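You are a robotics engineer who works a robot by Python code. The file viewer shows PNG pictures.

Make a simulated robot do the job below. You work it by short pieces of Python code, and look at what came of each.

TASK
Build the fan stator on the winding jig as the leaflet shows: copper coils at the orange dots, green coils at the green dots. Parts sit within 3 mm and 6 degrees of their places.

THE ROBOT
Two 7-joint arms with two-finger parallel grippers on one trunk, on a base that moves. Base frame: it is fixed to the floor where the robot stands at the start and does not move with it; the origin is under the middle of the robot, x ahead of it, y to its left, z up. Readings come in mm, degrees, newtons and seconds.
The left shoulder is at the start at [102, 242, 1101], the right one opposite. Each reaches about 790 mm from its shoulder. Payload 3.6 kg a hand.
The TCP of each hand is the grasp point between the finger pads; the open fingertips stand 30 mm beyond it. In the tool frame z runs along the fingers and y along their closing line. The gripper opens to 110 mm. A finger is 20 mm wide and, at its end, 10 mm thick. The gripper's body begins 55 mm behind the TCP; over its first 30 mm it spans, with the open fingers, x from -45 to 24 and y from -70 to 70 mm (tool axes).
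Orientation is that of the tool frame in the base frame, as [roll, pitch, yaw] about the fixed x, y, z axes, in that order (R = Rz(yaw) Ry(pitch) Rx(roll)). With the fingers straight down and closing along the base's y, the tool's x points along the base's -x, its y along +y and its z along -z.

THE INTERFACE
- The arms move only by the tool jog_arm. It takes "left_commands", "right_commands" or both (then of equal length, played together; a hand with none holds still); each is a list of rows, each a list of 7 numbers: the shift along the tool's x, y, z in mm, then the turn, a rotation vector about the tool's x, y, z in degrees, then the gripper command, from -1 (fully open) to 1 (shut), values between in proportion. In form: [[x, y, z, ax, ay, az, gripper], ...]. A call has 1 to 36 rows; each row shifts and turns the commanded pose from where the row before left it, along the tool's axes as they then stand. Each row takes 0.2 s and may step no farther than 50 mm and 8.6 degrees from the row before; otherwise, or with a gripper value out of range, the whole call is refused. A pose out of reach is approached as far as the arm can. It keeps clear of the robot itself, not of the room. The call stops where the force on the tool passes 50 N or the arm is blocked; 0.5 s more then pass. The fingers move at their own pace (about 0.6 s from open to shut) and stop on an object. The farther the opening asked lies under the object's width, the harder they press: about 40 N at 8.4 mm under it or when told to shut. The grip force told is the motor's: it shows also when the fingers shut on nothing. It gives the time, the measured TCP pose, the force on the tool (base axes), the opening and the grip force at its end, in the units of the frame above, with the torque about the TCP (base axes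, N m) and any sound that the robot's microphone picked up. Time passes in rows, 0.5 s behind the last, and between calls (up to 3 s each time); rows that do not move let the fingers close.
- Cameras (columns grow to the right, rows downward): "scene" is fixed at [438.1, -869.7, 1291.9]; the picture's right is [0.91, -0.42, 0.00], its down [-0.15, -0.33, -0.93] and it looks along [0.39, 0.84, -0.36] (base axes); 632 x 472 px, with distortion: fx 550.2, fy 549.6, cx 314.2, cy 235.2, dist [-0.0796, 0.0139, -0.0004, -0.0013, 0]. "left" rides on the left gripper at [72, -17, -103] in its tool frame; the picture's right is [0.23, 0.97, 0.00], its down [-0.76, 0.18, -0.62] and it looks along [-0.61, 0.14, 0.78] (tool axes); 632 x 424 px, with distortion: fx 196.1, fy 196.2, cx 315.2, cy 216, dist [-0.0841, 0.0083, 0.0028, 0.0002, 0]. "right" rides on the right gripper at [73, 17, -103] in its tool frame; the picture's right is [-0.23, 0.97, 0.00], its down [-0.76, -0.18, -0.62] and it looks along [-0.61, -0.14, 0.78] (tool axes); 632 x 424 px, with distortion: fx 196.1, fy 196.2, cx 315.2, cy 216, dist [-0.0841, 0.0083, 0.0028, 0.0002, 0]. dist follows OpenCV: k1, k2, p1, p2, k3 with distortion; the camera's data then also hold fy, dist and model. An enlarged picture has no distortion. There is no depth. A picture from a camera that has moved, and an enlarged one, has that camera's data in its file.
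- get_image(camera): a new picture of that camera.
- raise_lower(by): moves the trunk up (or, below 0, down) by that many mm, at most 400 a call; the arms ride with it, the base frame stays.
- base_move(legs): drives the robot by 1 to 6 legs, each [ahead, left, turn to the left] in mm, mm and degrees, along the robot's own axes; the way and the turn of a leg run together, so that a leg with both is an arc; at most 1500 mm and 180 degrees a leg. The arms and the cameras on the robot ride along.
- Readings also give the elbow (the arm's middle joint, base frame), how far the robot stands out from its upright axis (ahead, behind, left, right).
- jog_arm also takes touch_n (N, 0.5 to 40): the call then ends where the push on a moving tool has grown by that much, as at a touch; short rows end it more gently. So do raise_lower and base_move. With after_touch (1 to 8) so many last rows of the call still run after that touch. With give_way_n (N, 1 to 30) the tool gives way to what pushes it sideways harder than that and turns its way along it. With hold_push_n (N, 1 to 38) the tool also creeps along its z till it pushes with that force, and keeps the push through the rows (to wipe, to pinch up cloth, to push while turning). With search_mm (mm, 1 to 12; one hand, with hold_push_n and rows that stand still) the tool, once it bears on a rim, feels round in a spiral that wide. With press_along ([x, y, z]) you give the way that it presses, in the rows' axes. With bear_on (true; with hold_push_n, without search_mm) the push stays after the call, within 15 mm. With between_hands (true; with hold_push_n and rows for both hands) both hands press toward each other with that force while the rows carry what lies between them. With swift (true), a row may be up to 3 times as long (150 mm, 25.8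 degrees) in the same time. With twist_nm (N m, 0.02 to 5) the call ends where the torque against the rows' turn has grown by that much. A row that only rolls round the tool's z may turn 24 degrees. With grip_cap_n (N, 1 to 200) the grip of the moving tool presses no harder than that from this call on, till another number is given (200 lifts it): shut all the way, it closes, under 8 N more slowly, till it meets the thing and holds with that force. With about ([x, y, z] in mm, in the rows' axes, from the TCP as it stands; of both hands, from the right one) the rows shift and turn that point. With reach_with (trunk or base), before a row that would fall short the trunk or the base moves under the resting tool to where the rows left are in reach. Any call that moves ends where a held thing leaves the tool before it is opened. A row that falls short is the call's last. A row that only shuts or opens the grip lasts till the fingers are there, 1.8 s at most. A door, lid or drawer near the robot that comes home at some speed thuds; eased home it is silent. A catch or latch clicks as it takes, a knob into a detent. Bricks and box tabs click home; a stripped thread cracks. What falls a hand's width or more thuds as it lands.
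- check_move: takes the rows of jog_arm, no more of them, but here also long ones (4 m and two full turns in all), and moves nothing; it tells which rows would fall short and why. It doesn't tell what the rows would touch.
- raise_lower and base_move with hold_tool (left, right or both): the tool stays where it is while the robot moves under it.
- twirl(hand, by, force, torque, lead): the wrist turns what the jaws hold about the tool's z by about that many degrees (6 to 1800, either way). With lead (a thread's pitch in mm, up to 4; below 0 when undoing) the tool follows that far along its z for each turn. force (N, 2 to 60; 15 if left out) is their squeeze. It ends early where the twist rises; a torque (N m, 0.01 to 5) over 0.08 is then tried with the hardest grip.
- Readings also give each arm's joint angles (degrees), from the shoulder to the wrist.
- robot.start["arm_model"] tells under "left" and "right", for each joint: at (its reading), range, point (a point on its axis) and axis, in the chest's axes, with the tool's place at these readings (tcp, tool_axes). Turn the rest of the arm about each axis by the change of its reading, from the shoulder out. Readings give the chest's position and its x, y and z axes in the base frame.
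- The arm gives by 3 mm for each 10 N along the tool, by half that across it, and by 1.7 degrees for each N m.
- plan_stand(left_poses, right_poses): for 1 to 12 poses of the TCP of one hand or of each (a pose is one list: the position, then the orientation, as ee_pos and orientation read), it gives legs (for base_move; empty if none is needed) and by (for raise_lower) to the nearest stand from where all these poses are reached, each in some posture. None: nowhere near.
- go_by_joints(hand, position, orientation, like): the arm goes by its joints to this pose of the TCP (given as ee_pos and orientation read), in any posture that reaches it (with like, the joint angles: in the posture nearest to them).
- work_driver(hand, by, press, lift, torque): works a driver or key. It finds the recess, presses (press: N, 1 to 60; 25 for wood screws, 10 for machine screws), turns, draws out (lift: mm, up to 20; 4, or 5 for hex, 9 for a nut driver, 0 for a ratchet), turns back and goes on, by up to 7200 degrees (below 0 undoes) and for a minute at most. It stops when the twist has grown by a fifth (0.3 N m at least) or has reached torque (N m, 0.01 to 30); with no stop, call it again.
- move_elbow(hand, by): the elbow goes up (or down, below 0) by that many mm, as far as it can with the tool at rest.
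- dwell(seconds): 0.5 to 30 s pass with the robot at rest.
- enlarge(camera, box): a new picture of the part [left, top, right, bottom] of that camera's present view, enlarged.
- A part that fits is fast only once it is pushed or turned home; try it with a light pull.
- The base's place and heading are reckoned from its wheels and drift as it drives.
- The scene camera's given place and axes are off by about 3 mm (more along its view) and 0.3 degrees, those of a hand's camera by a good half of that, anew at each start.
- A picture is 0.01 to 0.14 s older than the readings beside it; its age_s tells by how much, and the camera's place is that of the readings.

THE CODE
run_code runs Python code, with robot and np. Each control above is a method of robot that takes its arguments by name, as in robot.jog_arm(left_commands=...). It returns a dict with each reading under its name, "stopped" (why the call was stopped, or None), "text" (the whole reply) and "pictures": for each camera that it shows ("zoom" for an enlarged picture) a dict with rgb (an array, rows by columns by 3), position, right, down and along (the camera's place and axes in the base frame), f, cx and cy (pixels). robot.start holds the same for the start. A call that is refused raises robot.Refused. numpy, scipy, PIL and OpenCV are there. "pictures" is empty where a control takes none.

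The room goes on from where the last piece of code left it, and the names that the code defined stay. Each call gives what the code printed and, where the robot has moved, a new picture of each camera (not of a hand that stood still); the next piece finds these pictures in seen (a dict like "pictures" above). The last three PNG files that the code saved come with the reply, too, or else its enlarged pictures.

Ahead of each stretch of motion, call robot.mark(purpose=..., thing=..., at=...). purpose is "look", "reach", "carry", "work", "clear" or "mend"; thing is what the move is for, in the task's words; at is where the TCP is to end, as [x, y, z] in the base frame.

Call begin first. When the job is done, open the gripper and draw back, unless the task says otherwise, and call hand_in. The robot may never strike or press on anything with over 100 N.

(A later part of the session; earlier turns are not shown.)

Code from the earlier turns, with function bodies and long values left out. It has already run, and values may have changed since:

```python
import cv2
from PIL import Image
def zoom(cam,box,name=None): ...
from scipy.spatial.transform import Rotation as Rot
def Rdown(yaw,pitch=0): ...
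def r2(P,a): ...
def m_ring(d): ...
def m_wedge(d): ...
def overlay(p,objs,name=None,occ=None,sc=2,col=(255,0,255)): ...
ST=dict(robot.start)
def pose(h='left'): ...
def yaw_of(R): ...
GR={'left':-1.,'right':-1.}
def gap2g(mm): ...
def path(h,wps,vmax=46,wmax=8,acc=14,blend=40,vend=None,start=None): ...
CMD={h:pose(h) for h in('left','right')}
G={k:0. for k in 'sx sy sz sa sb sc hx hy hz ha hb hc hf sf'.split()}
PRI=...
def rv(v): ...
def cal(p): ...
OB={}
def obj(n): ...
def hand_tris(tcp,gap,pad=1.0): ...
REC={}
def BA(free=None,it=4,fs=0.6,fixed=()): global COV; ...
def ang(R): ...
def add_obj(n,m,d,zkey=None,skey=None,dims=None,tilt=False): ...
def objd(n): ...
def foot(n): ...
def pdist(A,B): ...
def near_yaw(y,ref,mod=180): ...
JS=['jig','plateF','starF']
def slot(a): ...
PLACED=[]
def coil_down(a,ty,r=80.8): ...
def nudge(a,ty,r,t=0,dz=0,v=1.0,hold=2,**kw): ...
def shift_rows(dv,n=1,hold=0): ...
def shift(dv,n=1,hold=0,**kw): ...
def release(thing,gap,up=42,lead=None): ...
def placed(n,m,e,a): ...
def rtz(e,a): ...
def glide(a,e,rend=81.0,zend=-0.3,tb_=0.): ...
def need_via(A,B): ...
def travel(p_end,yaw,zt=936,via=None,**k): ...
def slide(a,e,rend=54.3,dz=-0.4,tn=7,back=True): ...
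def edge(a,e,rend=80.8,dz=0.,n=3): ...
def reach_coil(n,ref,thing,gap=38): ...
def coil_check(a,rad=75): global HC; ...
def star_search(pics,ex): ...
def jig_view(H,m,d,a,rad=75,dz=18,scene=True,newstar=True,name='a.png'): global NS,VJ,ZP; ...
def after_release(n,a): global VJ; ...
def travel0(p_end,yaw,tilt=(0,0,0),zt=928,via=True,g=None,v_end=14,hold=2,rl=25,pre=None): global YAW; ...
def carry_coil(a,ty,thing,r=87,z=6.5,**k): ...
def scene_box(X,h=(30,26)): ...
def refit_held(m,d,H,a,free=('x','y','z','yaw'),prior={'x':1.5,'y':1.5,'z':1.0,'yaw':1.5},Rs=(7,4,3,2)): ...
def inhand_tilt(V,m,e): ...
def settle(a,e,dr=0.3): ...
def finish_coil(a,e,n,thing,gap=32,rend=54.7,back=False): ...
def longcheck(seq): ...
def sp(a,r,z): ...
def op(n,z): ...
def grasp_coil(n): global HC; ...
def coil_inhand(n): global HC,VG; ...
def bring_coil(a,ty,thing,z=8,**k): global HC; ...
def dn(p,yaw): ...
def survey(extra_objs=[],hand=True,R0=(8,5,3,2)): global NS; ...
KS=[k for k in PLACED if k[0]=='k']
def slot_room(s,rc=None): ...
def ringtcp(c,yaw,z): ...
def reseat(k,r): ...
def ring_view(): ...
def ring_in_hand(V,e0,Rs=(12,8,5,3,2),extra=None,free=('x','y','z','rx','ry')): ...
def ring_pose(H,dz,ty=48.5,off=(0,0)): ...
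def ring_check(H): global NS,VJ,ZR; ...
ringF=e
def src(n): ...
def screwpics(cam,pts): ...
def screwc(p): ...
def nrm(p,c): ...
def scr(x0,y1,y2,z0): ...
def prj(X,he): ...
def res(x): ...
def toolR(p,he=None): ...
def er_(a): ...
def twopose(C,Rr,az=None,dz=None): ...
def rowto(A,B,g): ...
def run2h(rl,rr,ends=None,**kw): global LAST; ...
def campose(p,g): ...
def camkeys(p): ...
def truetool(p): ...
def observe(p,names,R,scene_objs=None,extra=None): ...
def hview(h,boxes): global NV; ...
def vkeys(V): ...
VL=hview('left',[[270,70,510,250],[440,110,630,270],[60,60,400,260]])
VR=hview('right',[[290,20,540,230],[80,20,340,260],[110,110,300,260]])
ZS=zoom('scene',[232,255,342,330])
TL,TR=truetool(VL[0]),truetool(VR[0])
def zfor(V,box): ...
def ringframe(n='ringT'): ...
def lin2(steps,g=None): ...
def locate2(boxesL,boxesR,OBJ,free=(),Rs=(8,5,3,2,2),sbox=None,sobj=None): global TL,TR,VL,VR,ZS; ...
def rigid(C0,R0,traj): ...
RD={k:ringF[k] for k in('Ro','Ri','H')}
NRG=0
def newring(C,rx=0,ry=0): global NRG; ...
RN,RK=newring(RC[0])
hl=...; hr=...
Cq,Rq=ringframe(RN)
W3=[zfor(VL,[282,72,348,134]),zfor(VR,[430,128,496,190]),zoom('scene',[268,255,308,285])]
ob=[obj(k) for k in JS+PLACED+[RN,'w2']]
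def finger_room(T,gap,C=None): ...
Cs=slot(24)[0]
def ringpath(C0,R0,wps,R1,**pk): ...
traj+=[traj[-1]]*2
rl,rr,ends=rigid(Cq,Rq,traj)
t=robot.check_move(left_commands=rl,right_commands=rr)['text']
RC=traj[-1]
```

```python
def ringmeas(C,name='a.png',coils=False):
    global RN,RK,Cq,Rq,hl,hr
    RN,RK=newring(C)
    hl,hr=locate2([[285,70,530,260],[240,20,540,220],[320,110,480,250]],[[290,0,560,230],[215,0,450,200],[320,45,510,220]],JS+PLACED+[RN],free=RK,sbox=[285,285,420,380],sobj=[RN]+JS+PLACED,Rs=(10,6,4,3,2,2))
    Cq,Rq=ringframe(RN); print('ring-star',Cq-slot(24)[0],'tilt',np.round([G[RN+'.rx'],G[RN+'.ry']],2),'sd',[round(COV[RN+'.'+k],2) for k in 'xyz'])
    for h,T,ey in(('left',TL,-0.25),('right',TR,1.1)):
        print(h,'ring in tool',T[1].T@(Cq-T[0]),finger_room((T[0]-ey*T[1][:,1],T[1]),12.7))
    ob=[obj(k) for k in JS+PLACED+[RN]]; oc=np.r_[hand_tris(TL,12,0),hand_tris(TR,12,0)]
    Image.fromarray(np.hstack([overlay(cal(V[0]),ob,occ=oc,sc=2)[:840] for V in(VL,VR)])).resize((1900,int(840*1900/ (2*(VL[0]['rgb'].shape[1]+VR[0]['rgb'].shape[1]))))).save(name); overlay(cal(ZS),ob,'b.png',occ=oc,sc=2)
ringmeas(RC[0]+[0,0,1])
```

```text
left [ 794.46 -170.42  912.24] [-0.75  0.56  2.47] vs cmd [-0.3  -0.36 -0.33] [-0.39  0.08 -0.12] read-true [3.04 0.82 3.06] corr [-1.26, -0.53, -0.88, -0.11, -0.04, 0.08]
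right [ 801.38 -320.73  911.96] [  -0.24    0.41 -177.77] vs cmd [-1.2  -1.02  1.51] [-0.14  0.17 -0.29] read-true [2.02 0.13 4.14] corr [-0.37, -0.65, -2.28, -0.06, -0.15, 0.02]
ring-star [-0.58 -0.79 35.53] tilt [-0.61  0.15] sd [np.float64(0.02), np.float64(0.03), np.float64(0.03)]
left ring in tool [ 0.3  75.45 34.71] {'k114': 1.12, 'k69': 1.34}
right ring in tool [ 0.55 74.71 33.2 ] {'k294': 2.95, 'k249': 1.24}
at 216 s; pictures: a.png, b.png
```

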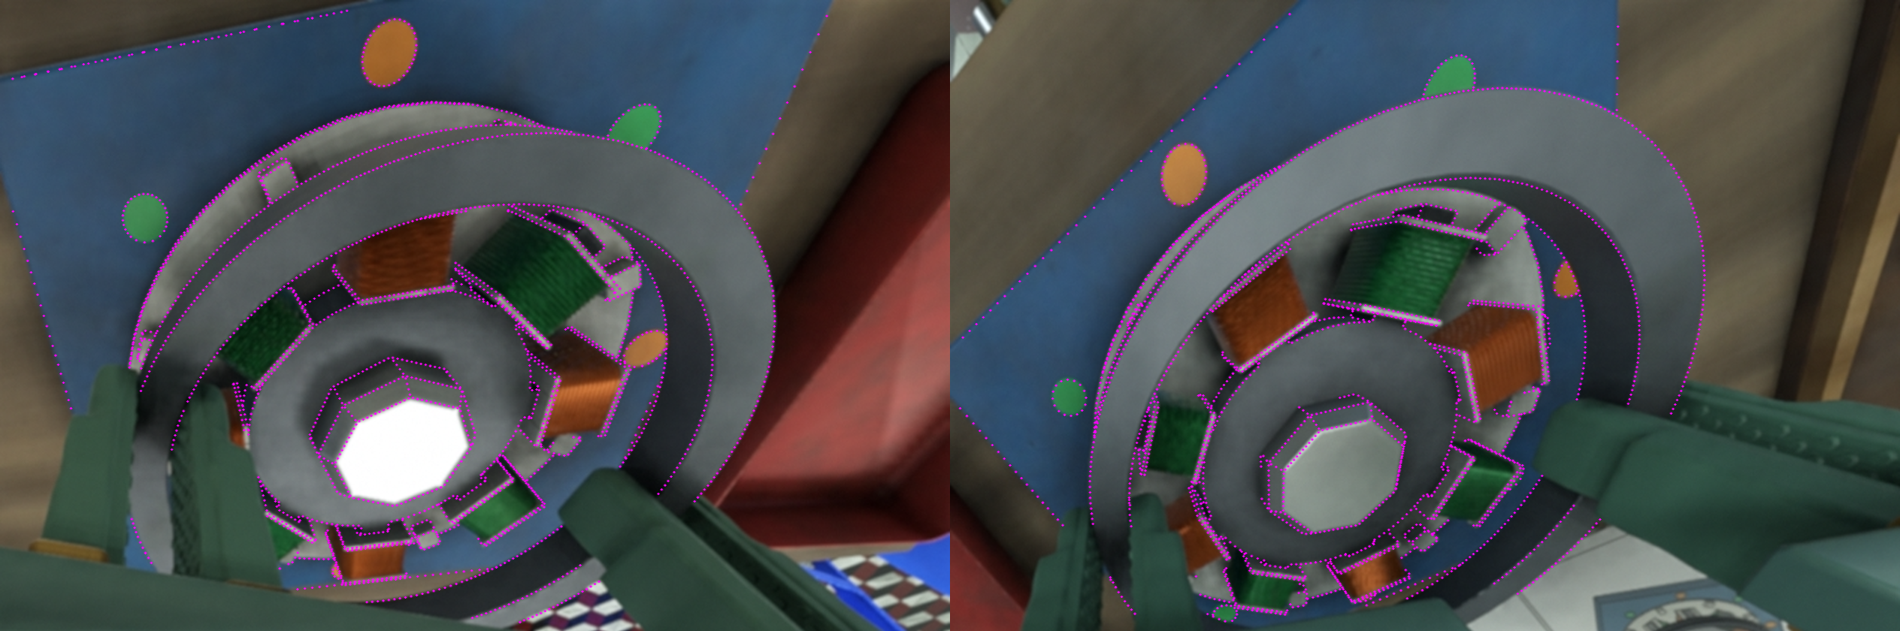

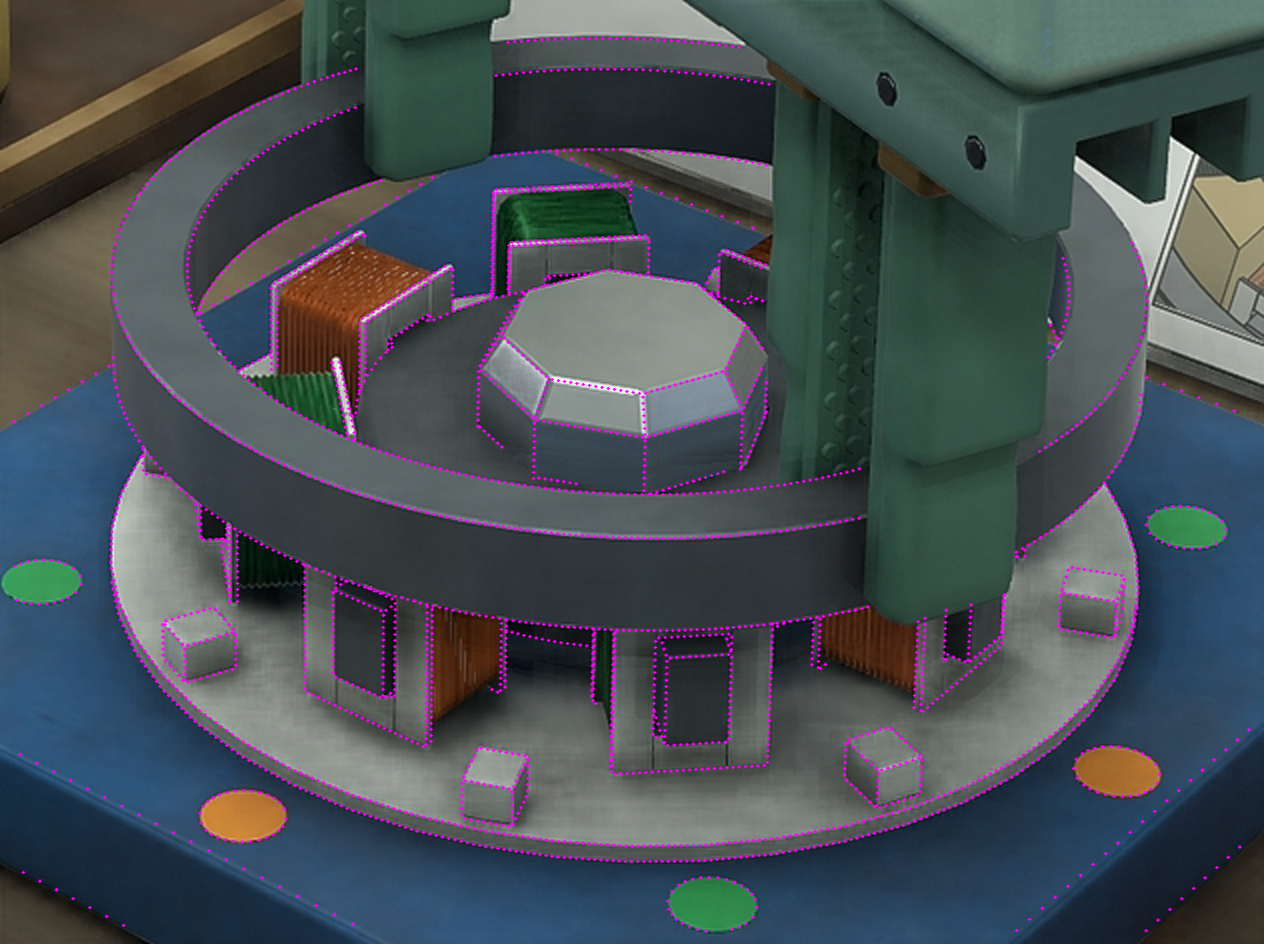

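```python
CMD['left'],CMD['right']=TL,TR
def shift2(dl,dr=None,n=1,hold=0,**kw):
    dr=dl if dr is None else dr; d={'left':np.array(dl,float),'right':np.array(dr,float)}
    steps=[{h:CMD[h][0]+d[h]*min(1,(i+1)/n) for h in d} for i in range(n+hold)]
    rl,rr,ends=lin2(steps); return run2h(rl,rr,ends,**kw)
r=shift2([0.5,0.8,-8.8],[0.7,0.8,-11.2],n=4,hold=2,touch_n=5)
if not r['stopped']: ringmeas(slot(24)[0]+[0,0,25.5])
```

```text
t=217.3 pos=[ 797.1 -168.2  905.2] ori=[180.0, 0.4, 2.5] err=[2.14 1.42 1.76] eang=[ 0.73 -0.16  0.03] F=[1.3, -1.6, -3.0] T=[0.0, 0.08, -0.06] gap=12.1 gf=39.4 q=[64.9, 9.6, -61.3, 88.6, 107.7, -138.2, -60.4] stop=None
t=217.3 pos=[ 803.8 -320.5  906.4] ori=[-179.9, -0.5, -177.7] err=[ 1.72 -0.57  5.64] eang=[0.12 0.08 0.07] F=[-0.7, 1.8, -4.1] T=[0.04, -0.01, 0.15] gap=11.9 gf=39.0 q=[97.6, 29.5, -105.2, 97.3, -118.6, 89.2, -140.3] stop=None
left [ 794.38 -169.85  903.2 ] [-0.48  0.51  2.61] vs cmd [-0.58 -0.24 -0.23] [ 0.28 -0.04  0.14] read-true [2.72 1.65 2.  ] corr [-0.47, 0.6, -0.26, -0.11, -0.05, 0.11]
right [ 801.72 -320.13  902.2 ] [  -0.05    0.44 -177.67] vs cmd [-0.36 -0.2   1.44] [0.19 0.02 0.1 ] read-true [ 2.08 -0.37  4.2 ] corr [-1.01, -0.51, -0.87, 0.01, -0.09, -0.12]
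ring-star [-0.58 -0.23 26.16] tilt [-0.25  0.13] sd [np.float64(0.02), np.float64(0.03), np.float64(0.03)]
left ring in tool [ 0.16 75.63 34.68] {'k114': 1.39, 'k69': 1.6}
right ring in tool [ 0.75 74.56 33.05] {'k294': 2.38, 'k249': 1.3}
at 217 s; pictures: scene, right, left, a.png, b.png
```

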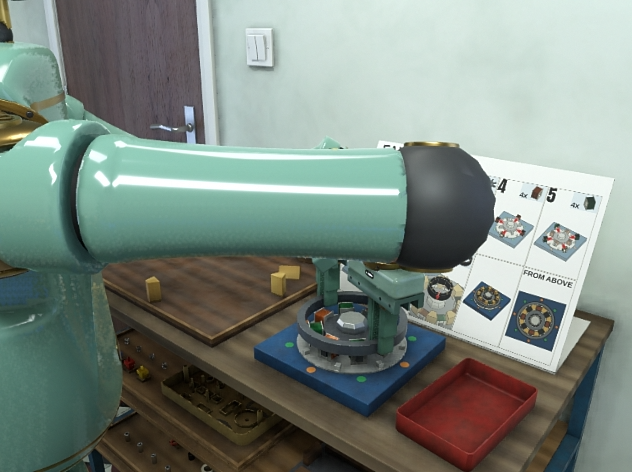

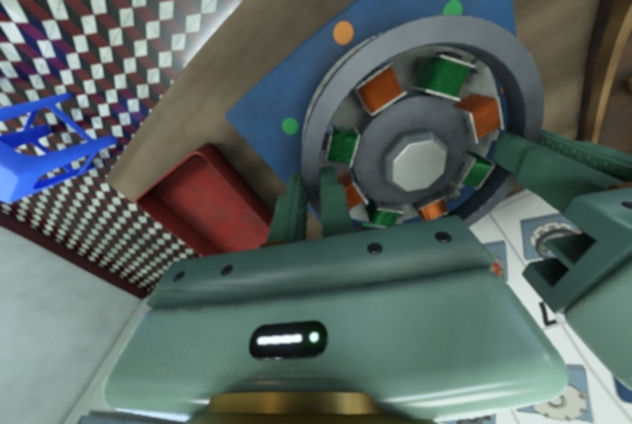

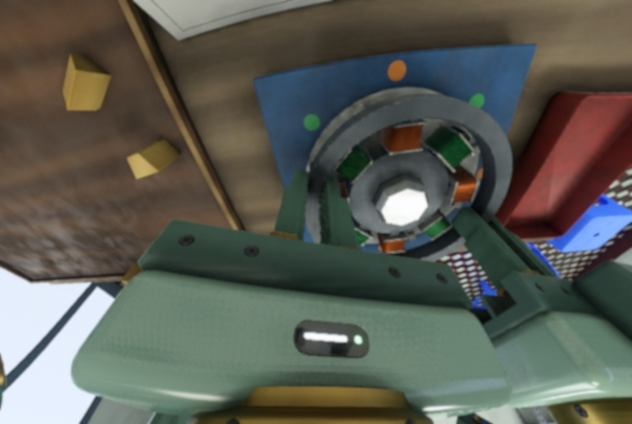

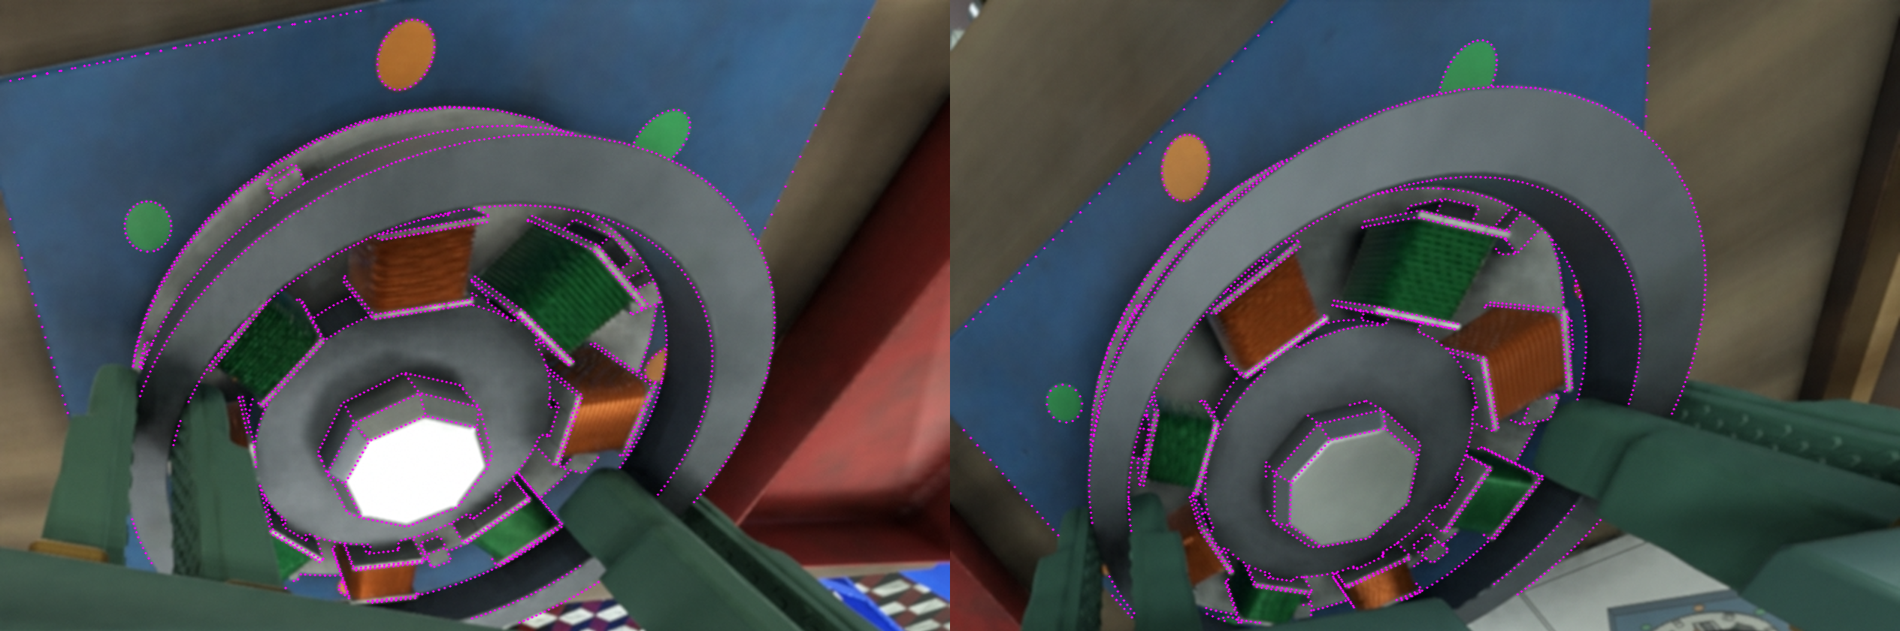

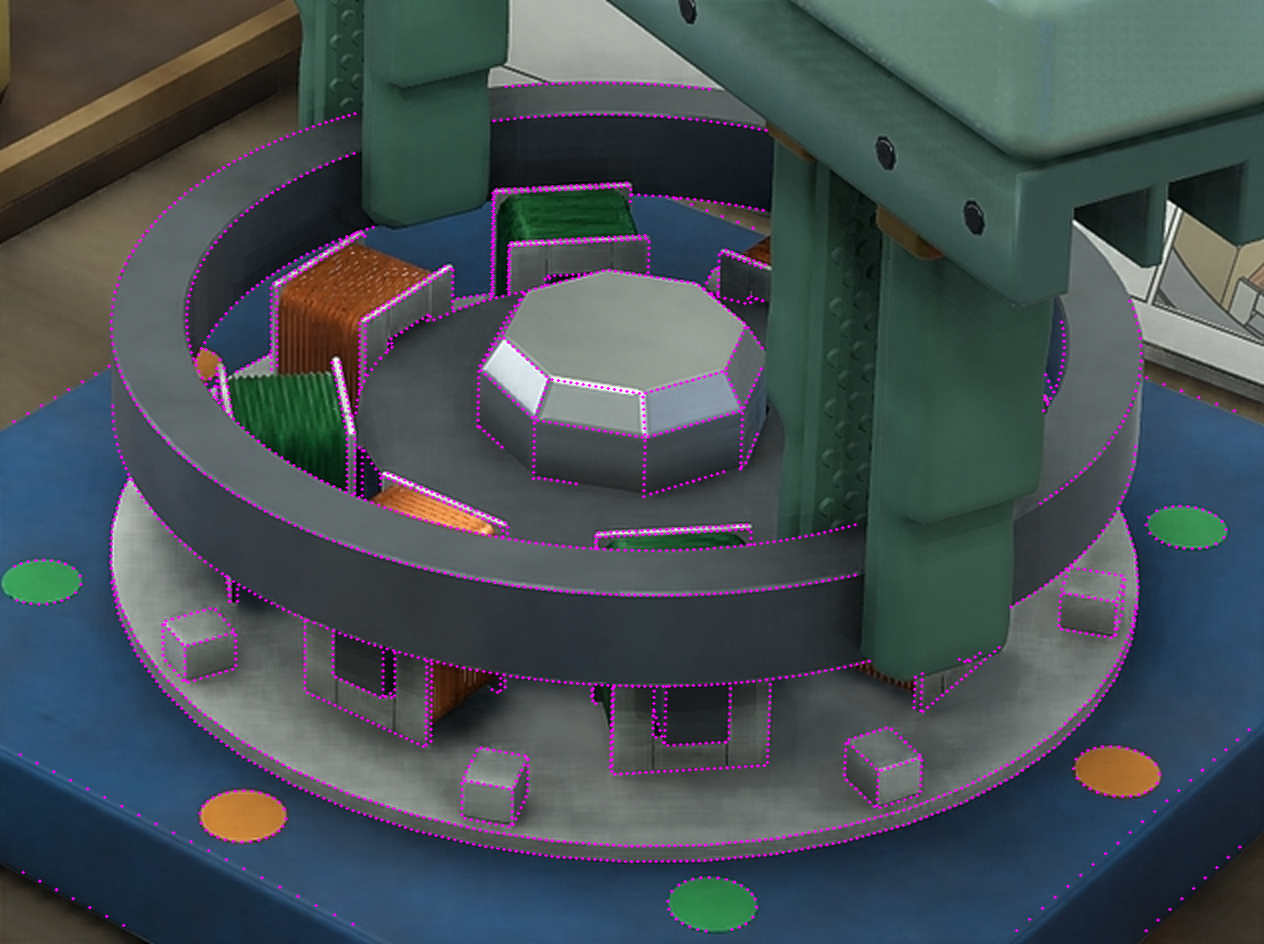

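```python
CMD['left'],CMD['right']=TL,TR
off=np.cumsum([[0.7,0.25,-1.0],[0,0,-1.2],[0,0,-1.3],[0,0,-1.5],[0,0,-2],[0,0,-2.5],[0,0,-2.5],[0,0,-2.5],[0,0,-2],[0,0,-1.5],[0,0,-1.2],[0,0,-1.0],[0,0,-1.0],[0,0,-0.8]],axis=0)
steps=[{'left':TL[0]+o,'right':TR[0]+o+[0,0,-0.7]} for o in off]
rl,rr,ends=lin2(steps); r=run2h(rl,rr,ends,touch_n=4)
print(off[-1]); ringmeas(slot(24)[0]+[0,0,26.16+(pose('left')[0][2]-905.2)])
```

```text
t=219.4 pos=[ 798.1 -169.   896.9] ori=[-179.9, 0.4, 2.4] err=[ 3.02  0.6  15.7 ] eang=[ 0.56 -0.11 -0.22] F=[-0.3, -0.8, -4.8] T=[0.05, 0.06, 0.02] gap=12.1 gf=39.2 q=[63.5, 9.5, -61.0, 88.0, 105.3, -137.2, -62.2] stop=stopped in row 8 (right hand): the force on the tool changed by as much as was asked; the commanded pose now lies on the row's line, as far along as the tool got
t=219.4 pos=[ 805.  -317.6  893.2] ori=[-180.0, -0.6, -177.7] err=[ 2.58  2.28 13.7 ] eang=[ 0.02  0.16 -0.03] F=[-0.3, -0.8, -2.1] T=[-0.02, 0.03, 0.07] gap=11.9 gf=38.6 q=[96.4, 29.1, -105.6, 96.4, -119.1, 88.1, -139.9] stop=stopped in row 8 (right hand): the force on the tool changed by as much as was asked; the commanded pose now lies on the row's line, as far along as the tool got
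["left joints allow a turn about the tool's z of: [120.0, -280.0]", "right joints allow a turn about the tool's z of: [340.0, -30.0]", "stopped in row 8 (right hand): the force on the tool changed by as much as was asked; the commanded pose now lies on the row's line, as far along as the tool got"]
[  0.7    0.25 -22.  ]
left [ 794.69 -169.12  893.31] [-0.33  0.48  2.62] vs cmd [-0.4   0.48 12.11] [ 0.14 -0.04  0.01] read-true [3.41 0.12 3.59] corr [-0.74, -0.12, -0.95, -0.1, -0.09, 0.01]
right [ 802.06 -319.23  891.53] [  -0.07    0.49 -177.75] vs cmd [-0.36  0.65 12.02] [-0.02  0.05 -0.08] read-true [2.94 1.63 1.67] corr [-0.35, 0.22, -2.79, -0.08, -0.18, -0.01]
ring-star [-0.15  0.89 15.66] tilt [-0.03  0.16] sd [np.float64(0.02), np.float64(0.03), np.float64(0.03)]
left ring in tool [ 0.27 75.34 35.1 ] {'k114': 2.02, 'k69': 1.56}
right ring in tool [ 0.74 74.79 32.86] {'k294': 1.69, 'k249': 1.3}
at 219 s; pictures: scene, right, left, a.png, b.png
```

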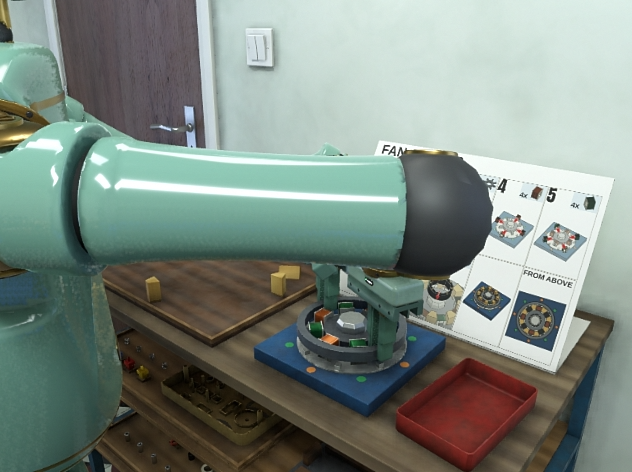

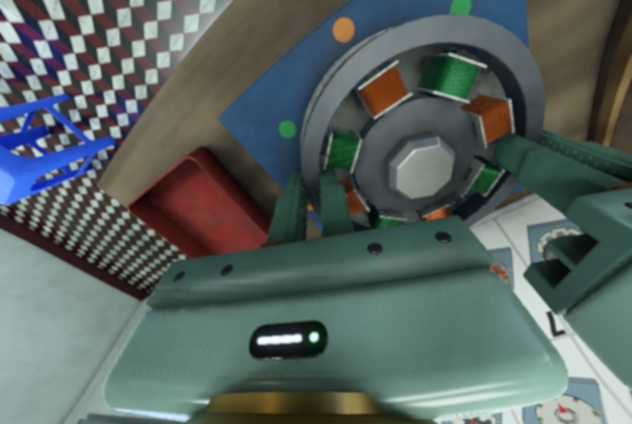

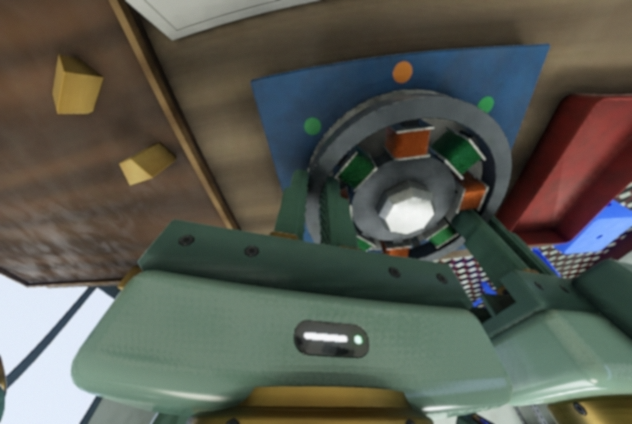

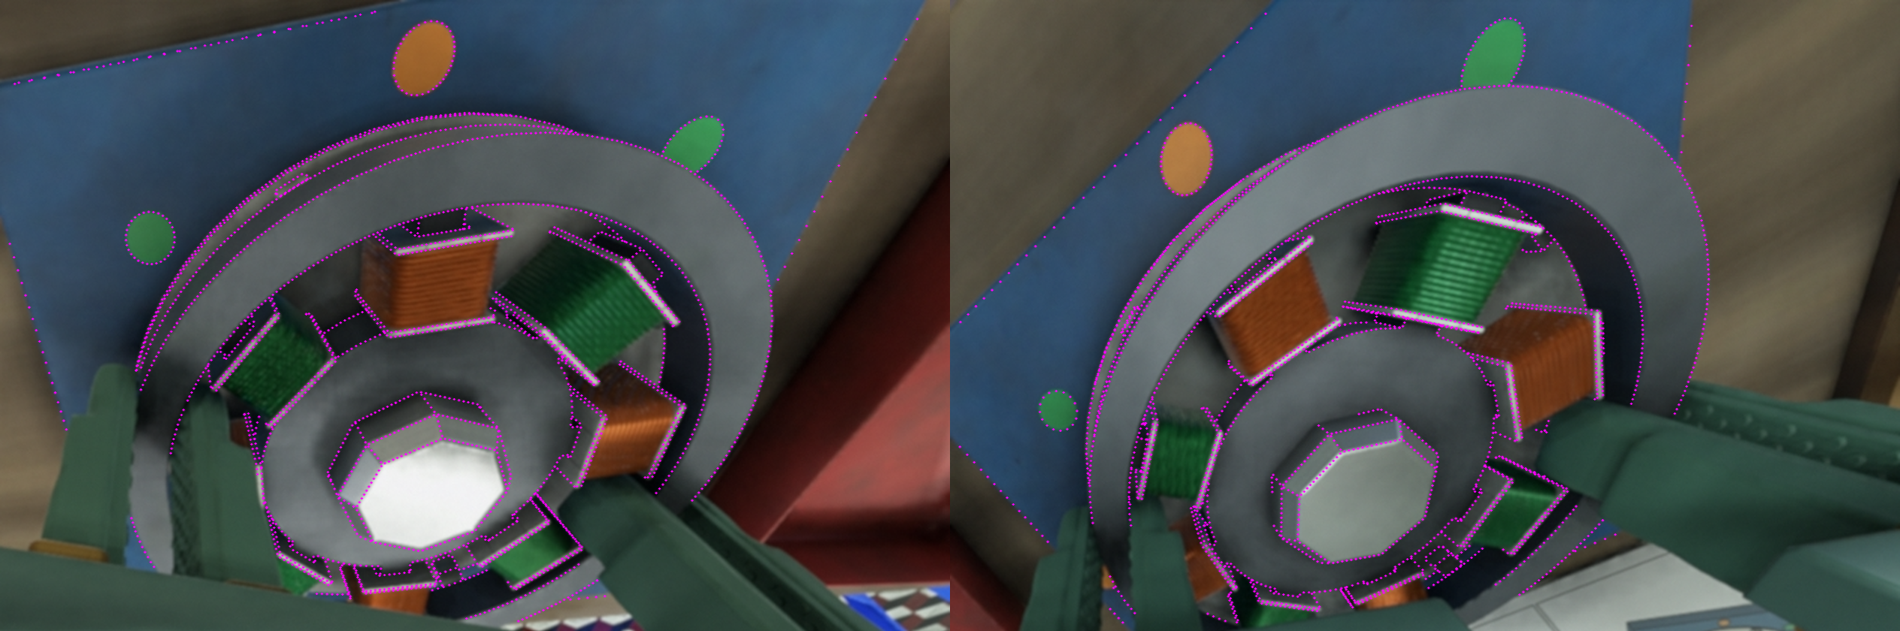

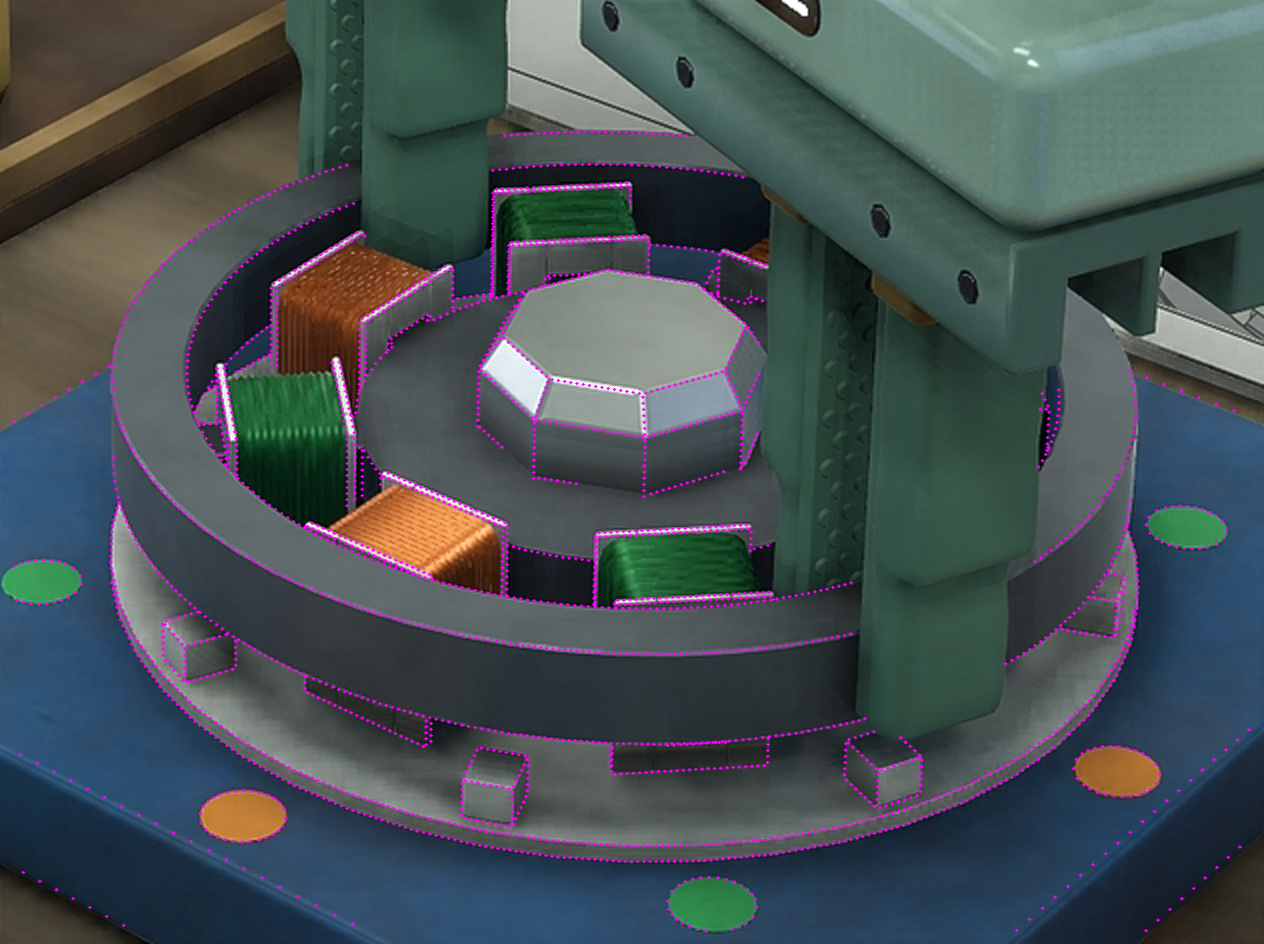

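```python
CMD['left'],CMD['right']=TL,TR
off=np.cumsum([[0.1,-0.6,-1.5],[0,-0.2,-2.5],[0,0,-2.5],[0,0,-1.8],[0,0,-1.2],[0,0,-0.8],[0,0,-0.5],[0,0,0],[0,0,0]],axis=0)
steps=[{'left':TL[0]+o,'right':TR[0]+o+[0,0,0.4]} for o in off]
rl,rr,ends=lin2(steps); r=run2h(rl,rr,ends,touch_n=7)
print(off[-1],ST.get('left_mean force'),ST.get('right_mean force')); ringmeas(slot(24)[0]+[0,0,7])
```

```text
t=221.4 pos=[ 798.  -168.6  887.7] ori=[180.0, 0.3, 2.3] err=[3.21 1.32 5.19] eang=[ 0.32 -0.18 -0.32] F=[-1.3, 1.9, 2.3] T=[-0.02, -0.12, -0.07] gap=12.2 gf=39.0 q=[62.3, 9.0, -60.6, 87.1, 102.8, -136.0, -64.1] stop=None
t=221.4 pos=[ 803.6 -320.1  886.1] ori=[-179.8, -0.4, -177.6] err=[ 1.44 -0.07  4.97] eang=[-0.15 -0.1   0.15] F=[0.2, -1.9, -1.9] T=[0.06, -0.03, 0.08] gap=11.9 gf=38.3 q=[95.4, 29.0, -105.9, 95.8, -119.6, 87.1, -139.6] stop=None
[  0.1  -0.8 -10.8] [-1.64, 1.44, 2.0] [0.42, -1.17, -1.39]
left [ 795.17 -170.12  884.49] [-0.44  0.28  2.55] vs cmd [ 0.38 -0.2   1.98] [-0.11 -0.2  -0.06] read-true [2.83 1.52 3.21] corr [0.6, -0.4, -0.55, -0.15, -0.18, 0.07]
right [ 802.2  -320.18  883.27] [  -0.14    0.27 -177.83] vs cmd [ 0.04 -0.15  2.15] [-0.07 -0.22 -0.07] read-true [1.4  0.08 2.83] corr [-1.4, 0.09, -0.83, -0.08, -0.15, -0.07]
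ring-star [ 0.33 -0.19  6.93] tilt [-0.2  -0.05] sd [np.float64(0.03), np.float64(0.04), np.float64(0.04)]
left ring in tool [ 0.23 75.34 35.17] {'k114': 2.07, 'k69': 0.69}
right ring in tool [ 0.61 74.7  33.22] {'k294': 1.9, 'k249': 1.87}
at 221 s; pictures: scene, right, left, a.png, b.png
```

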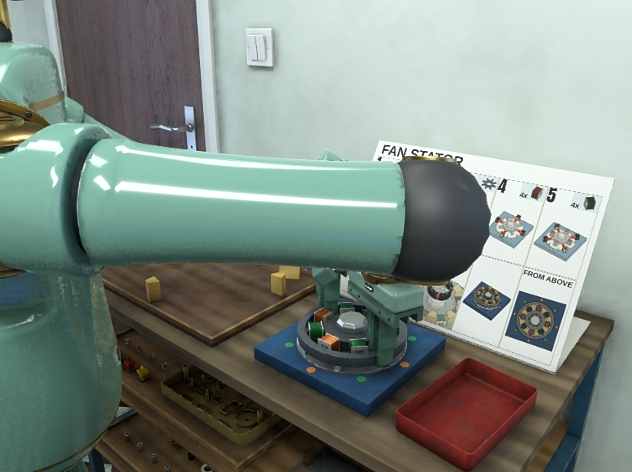

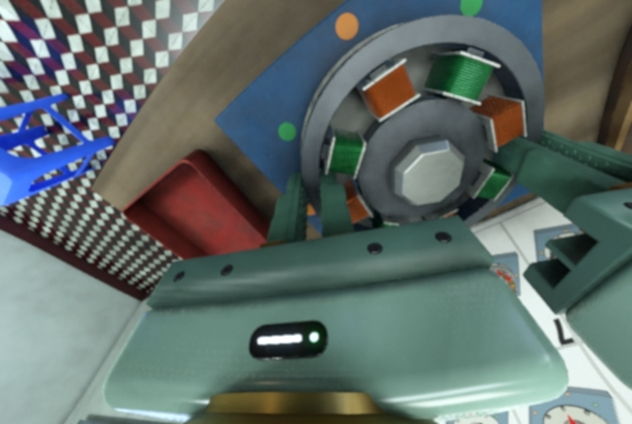

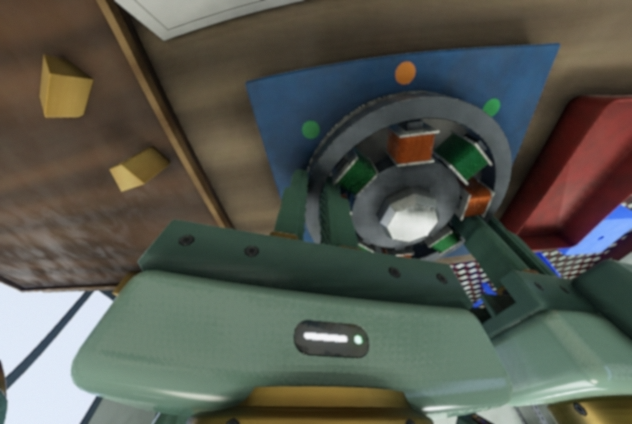

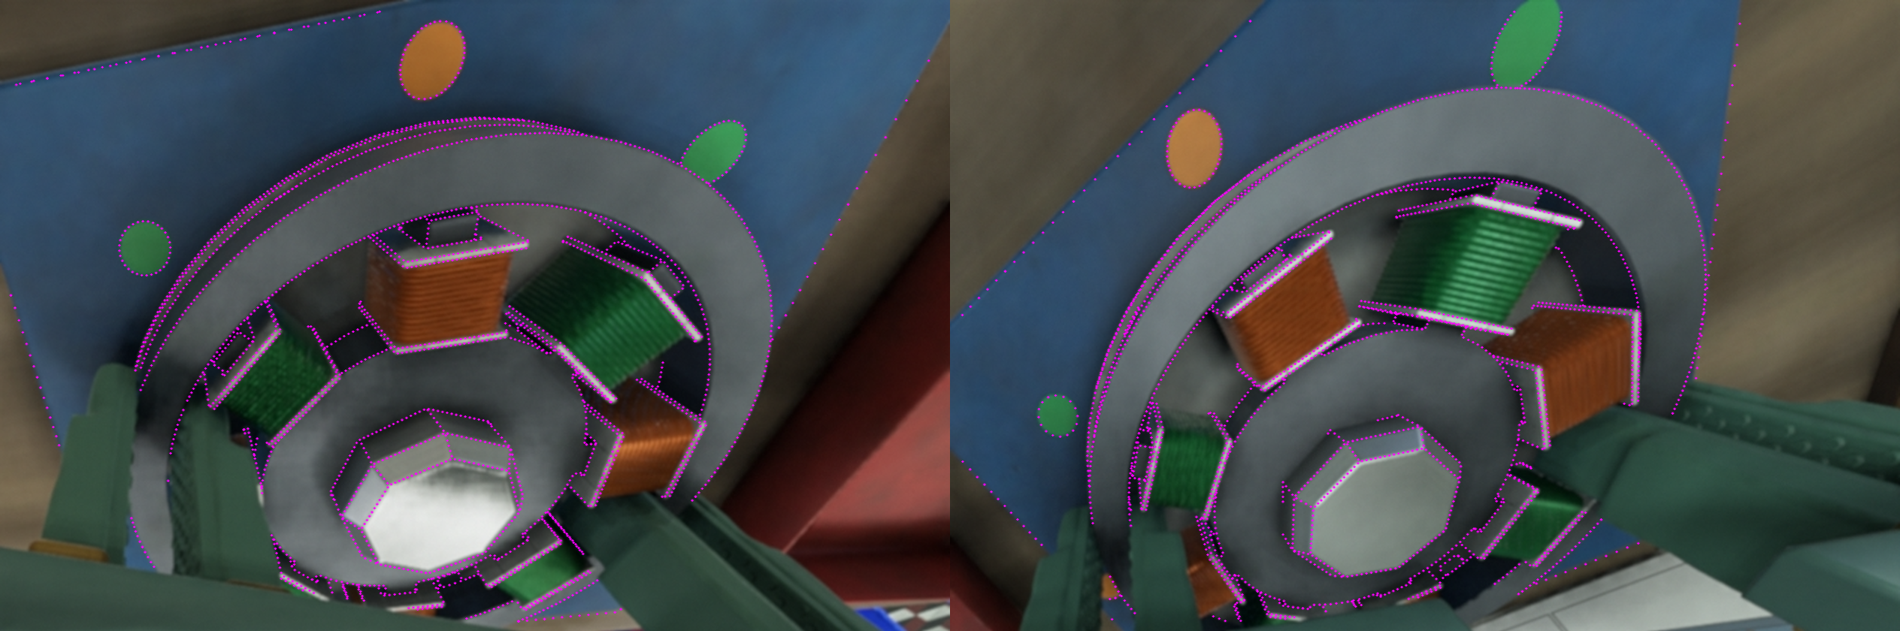

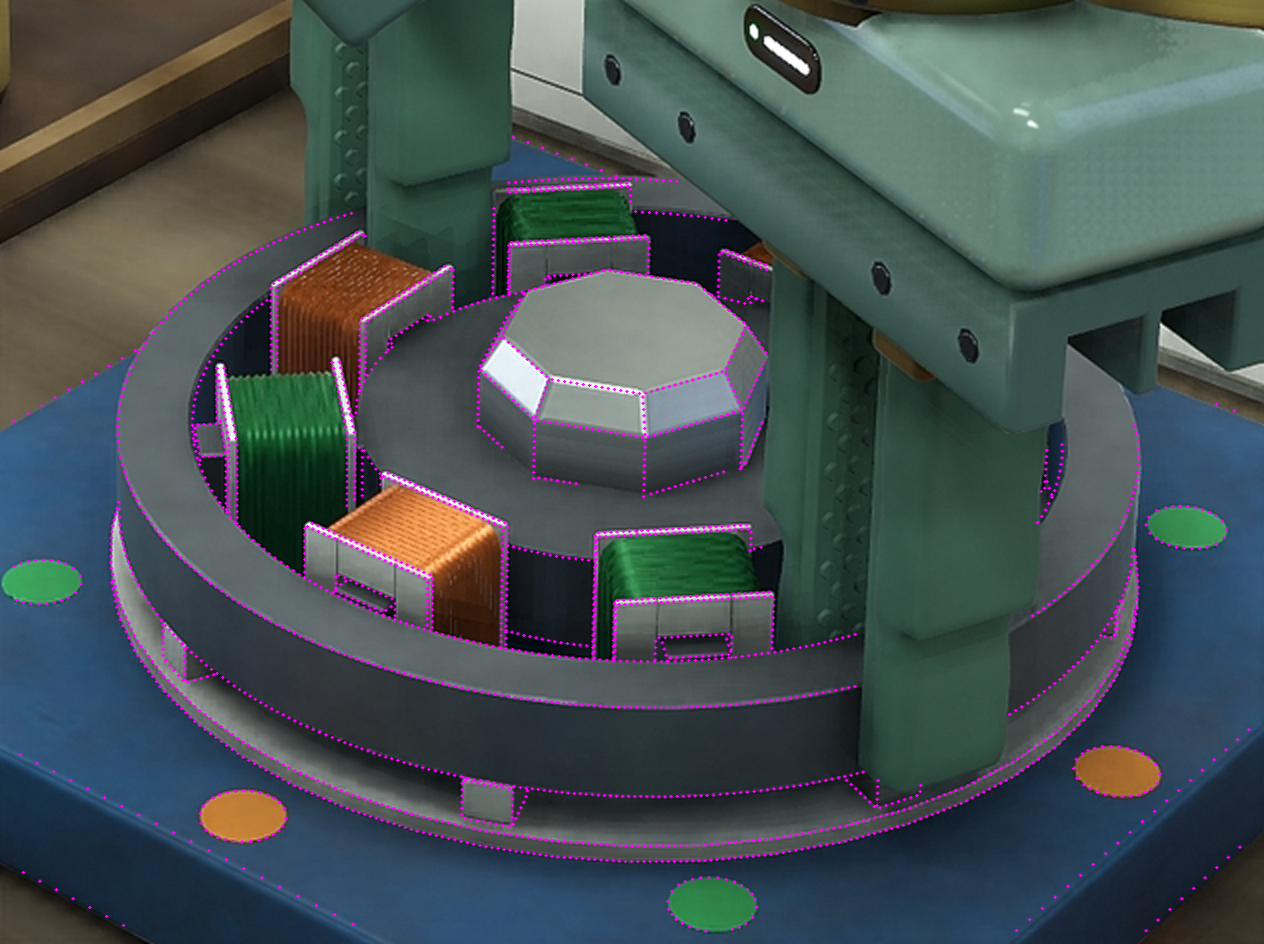

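```python
CMD['left'],CMD['right']=TL,TR
robot.mark(purpose='clear',thing='steel outer ring',at=[float(x) for x in TL[0]+[0,0,48]])
g=gap2g(16.2); GR['left']=GR['right']=g
dl=np.array([-0.9,0.8,0]); dr_=np.array([0,-0.5,0])
steps=[{'left':TL[0],'right':TR[0]}]*2+[{'left':TL[0]+dl+[0,0,z],'right':TR[0]+dr_+[0,0,z]} for z in (0.5,3,8,15,24,34,43,48)]
rl,rr,ends=lin2(steps); r=run2h(rl,rr,ends)
```

```text
t=225.0 pos=[ 797.  -169.6  934.5] ori=[-179.9, 0.4, 2.2] err=[ 2.73 -0.28  2.01] eang=[ 0.52  0.13 -0.36] F=[-0.4, -0.3, 0.5] T=[0.02, -0.03, 0.01] gap=16.0 gf=0.0 q=[69.8, 10.7, -63.5, 89.8, 113.7, -138.8, -57.2] stop=None
t=225.0 pos=[ 804.1 -321.6  931.8] ori=[-179.9, -0.4, -177.6] err=[ 1.9  -0.92  0.53] eang=[0.02 0.13 0.23] F=[-0.1, -0.6, -0.2] T=[0.0, 0.01, 0.01] gap=16.1 gf=0.0 q=[100.8, 30.2, -104.7, 98.6, -116.7, 91.4, -141.1] stop=None
at 225 s; pictures: scene, right, left
```

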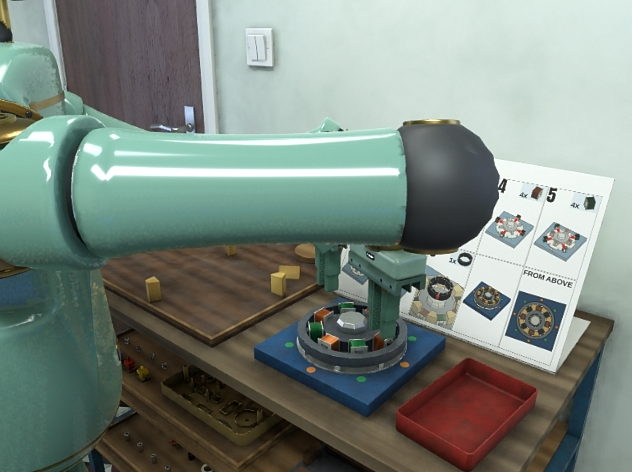

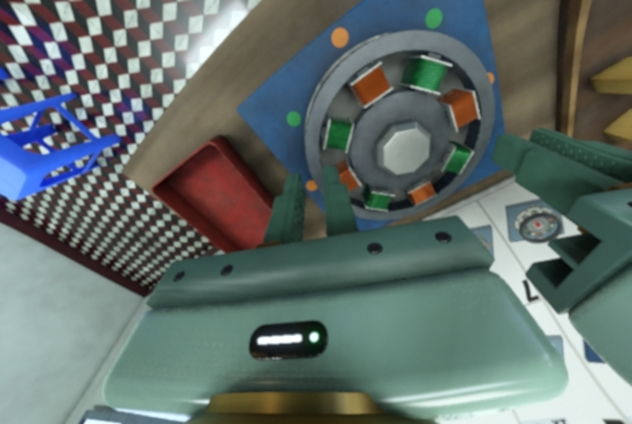

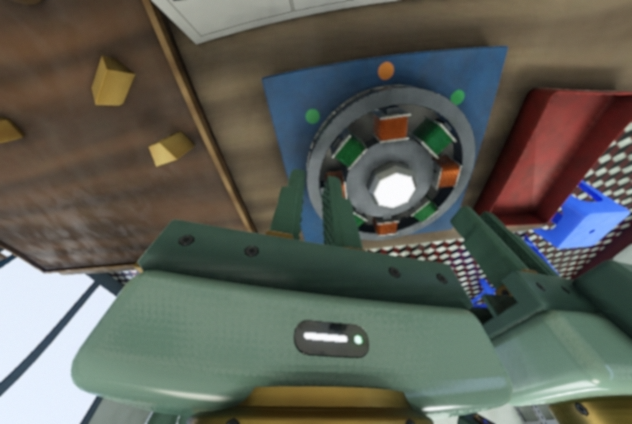

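```python
Cs=slot(24)[0]; add_obj('ringP',m_ring,dict(RD,x=Cs[0],y=Cs[1],z=Cs[2]+6.7,yaw=0,rx=0,ry=0),tilt=True,dims=RD)
if 'ringP' not in JS: JS.append('ringP')
def drop_old(nms):
    for k in list(REC):
        if k[1] in nms: REC.pop(k)
def survey2(Vs,sboxes=([292,292,362,352],[342,292,412,352],[295,300,410,378]),Rs=(8,5,3,2,2),show='a.png'):
    """Vs: list of hand views; refits core, ring and placed parts"""
    global ZSS
    mov=PLACED+[JS[2],'ringP']; drop_old(mov)
    ZSS=[zoom('scene',b) for b in sboxes]
    for k in mov: PRI[k+'.x']=(G[k+'.x'],2); PRI[k+'.y']=(G[k+'.y'],2); PRI[k+'.yaw']=(G[k+'.yaw'],2)
    vk=set().union(*[vkeys(V) for V in Vs]); fr={k+s for k in mov for s in('.x','.y','.yaw')}-{'ringP.yaw'}|{'ringP.z','ringP.rx','ringP.ry'}|{k+s for k in PLACED if k[0]=='w' for s in('.z','.rx','.ry')}
    for i,R_ in enumerate(Rs):
        T={V[0]['cam']:truetool(V[0]) for V in Vs}
        for h in('left','right'): T.setdefault(h,CMD[h])
        ht={h:hand_tris(T[h],ST[h+'_finger_gap']) for h in T}
        for V in Vs:
            for p in V: observe(p,JS+PLACED,R_,extra=ht['left' if p['cam']=='right' else 'right'])
        for p in ZSS: observe(p,JS+PLACED,min(R_,5),extra=np.r_[ht['left'],ht['right']])
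        BA(free=vk|(fr if i>0 else set()),fs=max(.6,R_/4),it=2)
    for V in Vs: CMD[V[0]['cam']]=truetool(V[0])
    table(); ob=[obj(k) for k in JS+PLACED]; oc=np.r_[ht['left'],ht['right']]
    if show: Image.fromarray(np.hstack([overlay(cal(p),ob,occ=oc,sc=1)[:420] if p['rgb'].shape[0]>=420 else np.pad(overlay(cal(p),ob,occ=oc,sc=1),((0,420-p['rgb'].shape[0]),(0,0),(0,0))) for p in [V[0] for V in Vs]+[ZSS[2]]])).save(show)
def table():
    j=objd('jig'); s=objd(JS[2]); rg=objd('ringP'); print('star',np.round([s['x']-j['x'],s['y']-j['y'],near_yaw(s['yaw']-j['yaw'],0,45)],2),'ring',np.round([rg['x']-j['x'],rg['y']-j['y'],rg['z']-slot(24)[0][2],rg['rx'],rg['ry']],2))
    for k in PLACED:
        d=objd(k); X=np.array([d['x']-j['x'],d['y']-j['y']]); a=np.degrees(np.arctan2(X[1],X[0])); a0=near_yaw(j['yaw']+(22.5 if OB[k][0] is m_wedge else 0),a,45); l=r2(X[None],-a0)[0]
        print(k,'@%d'%(a0%360),'r=%.2f t=%.2f dyaw=%.2f z=%.2f'%(l[0],l[1],near_yaw(d['yaw']-a0,0,180),d['z']-slot(24)[0][2]),('tilt %.1f %.1f'%(d['rx'],d['ry'])) if 'rx' in d else '')
VL=hview('left',[[295,75,490,245],[240,25,520,215],[325,105,470,240]]); VR=hview('right',[[295,20,505,230],[225,0,500,200],[320,50,485,215]])
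survey2([VL,VR])
WD={k:objd('w2')[k] for k in('D','a1','a2','H','c','ci')}
def wpoly(c,yaw): return r2(np.array([[-WD['D'],-WD['a1']],[WD['D'],-WD['a2']],[WD['D'],WD['a2']],[-WD['D'],WD['a1']]]),yaw)+c[:2]
def wclear(c,yaw,nb):
    F=wpoly(c,yaw); rg=objd('ringP'); return [pdist(F,f) for f in nb]+[RD['Ri']-np.linalg.norm(F-[rg['x'],rg['y']],axis=1).max()]
def wslot(a,verbose=True):
    from scipy.optimize import minimize
    j=objd('jig'); a0=near_yaw(j['yaw']+22.5,a,45); C=np.array([j['x'],j['y']]); e=er_(a0)[:2]; t=np.array([-e[1],e[0]])
    nb=[foot(k) for k in PLACED if k[0]=='k' and np.linalg.norm(np.array([G[k+'.x'],G[k+'.y']])-C-57.6*e)<35]
    def f(x): return np.log(np.sum(np.exp(-np.array(wclear(C+x[0]*e+x[1]*t,a0+x[2],nb))/0.1)))*0.1+0.02*(x[2]-1)**2
    r=minimize(f,[58,1,1],method='Nelder-Mead',options=dict(initial_simplex=[[58,1,1],[58.5,1,1],[58,1.5,1],[58,1,2]],xatol=.03,fatol=.005,maxfev=150)); x=r.x; c=C+x[0]*e+x[1]*t
    if verbose: print('slot',round(a0),'r,t,dyaw',np.round(x,2),'clear',np.round(wclear(c,a0+x[2],nb),2))
    return np.array([c[0],c[1],slot(24)[0][2]]),a0+x[2]
for a in range(3,360,45): wslot(a)
```

```text
star [0.47 0.14 0.89] ring [ 0.92 -0.19  7.14  0.11 -0.04]
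k24 @24 r=54.38 t=0.77 dyaw=0.68 z=0.00 
k294 @294 r=55.11 t=1.88 dyaw=1.26 z=0.00 
k204 @204 r=55.90 t=0.42 dyaw=0.80 z=0.00 
k114 @114 r=53.52 t=0.65 dyaw=1.14 z=0.00 
k159 @159 r=54.58 t=1.17 dyaw=0.84 z=0.00 
k339 @339 r=54.58 t=0.45 dyaw=0.84 z=0.00 
k249 @249 r=55.31 t=0.63 dyaw=0.89 z=0.00 
k69 @69 r=54.62 t=-0.04 dyaw=0.64 z=0.00 
slot 2 r,t,dyaw [58.72  0.68  0.9 ] clear [1.16 1.17 1.18]
slot 47 r,t,dyaw [58.83  0.46  1.25] clear [0.62 0.63 0.66]
slot 92 r,t,dyaw [57.79  0.36  1.25] clear [0.96 0.95 0.99]
slot 137 r,t,dyaw [57.38  1.02  1.49] clear [0.74 0.75 0.81]
slot 182 r,t,dyaw [57.81  0.81  0.58] clear [0.26 0.27 0.29]
slot 227 r,t,dyaw [57.75  0.41 -0.25] clear [0.73 0.71 0.75]
slot 272 r,t,dyaw [57.9   1.25  0.34] clear [1.27 1.29 1.32]
slot 317 r,t,dyaw [59.27  1.22  0.73] clear [0.52 0.51 0.54]
at 225 s; pictures: a.png
```

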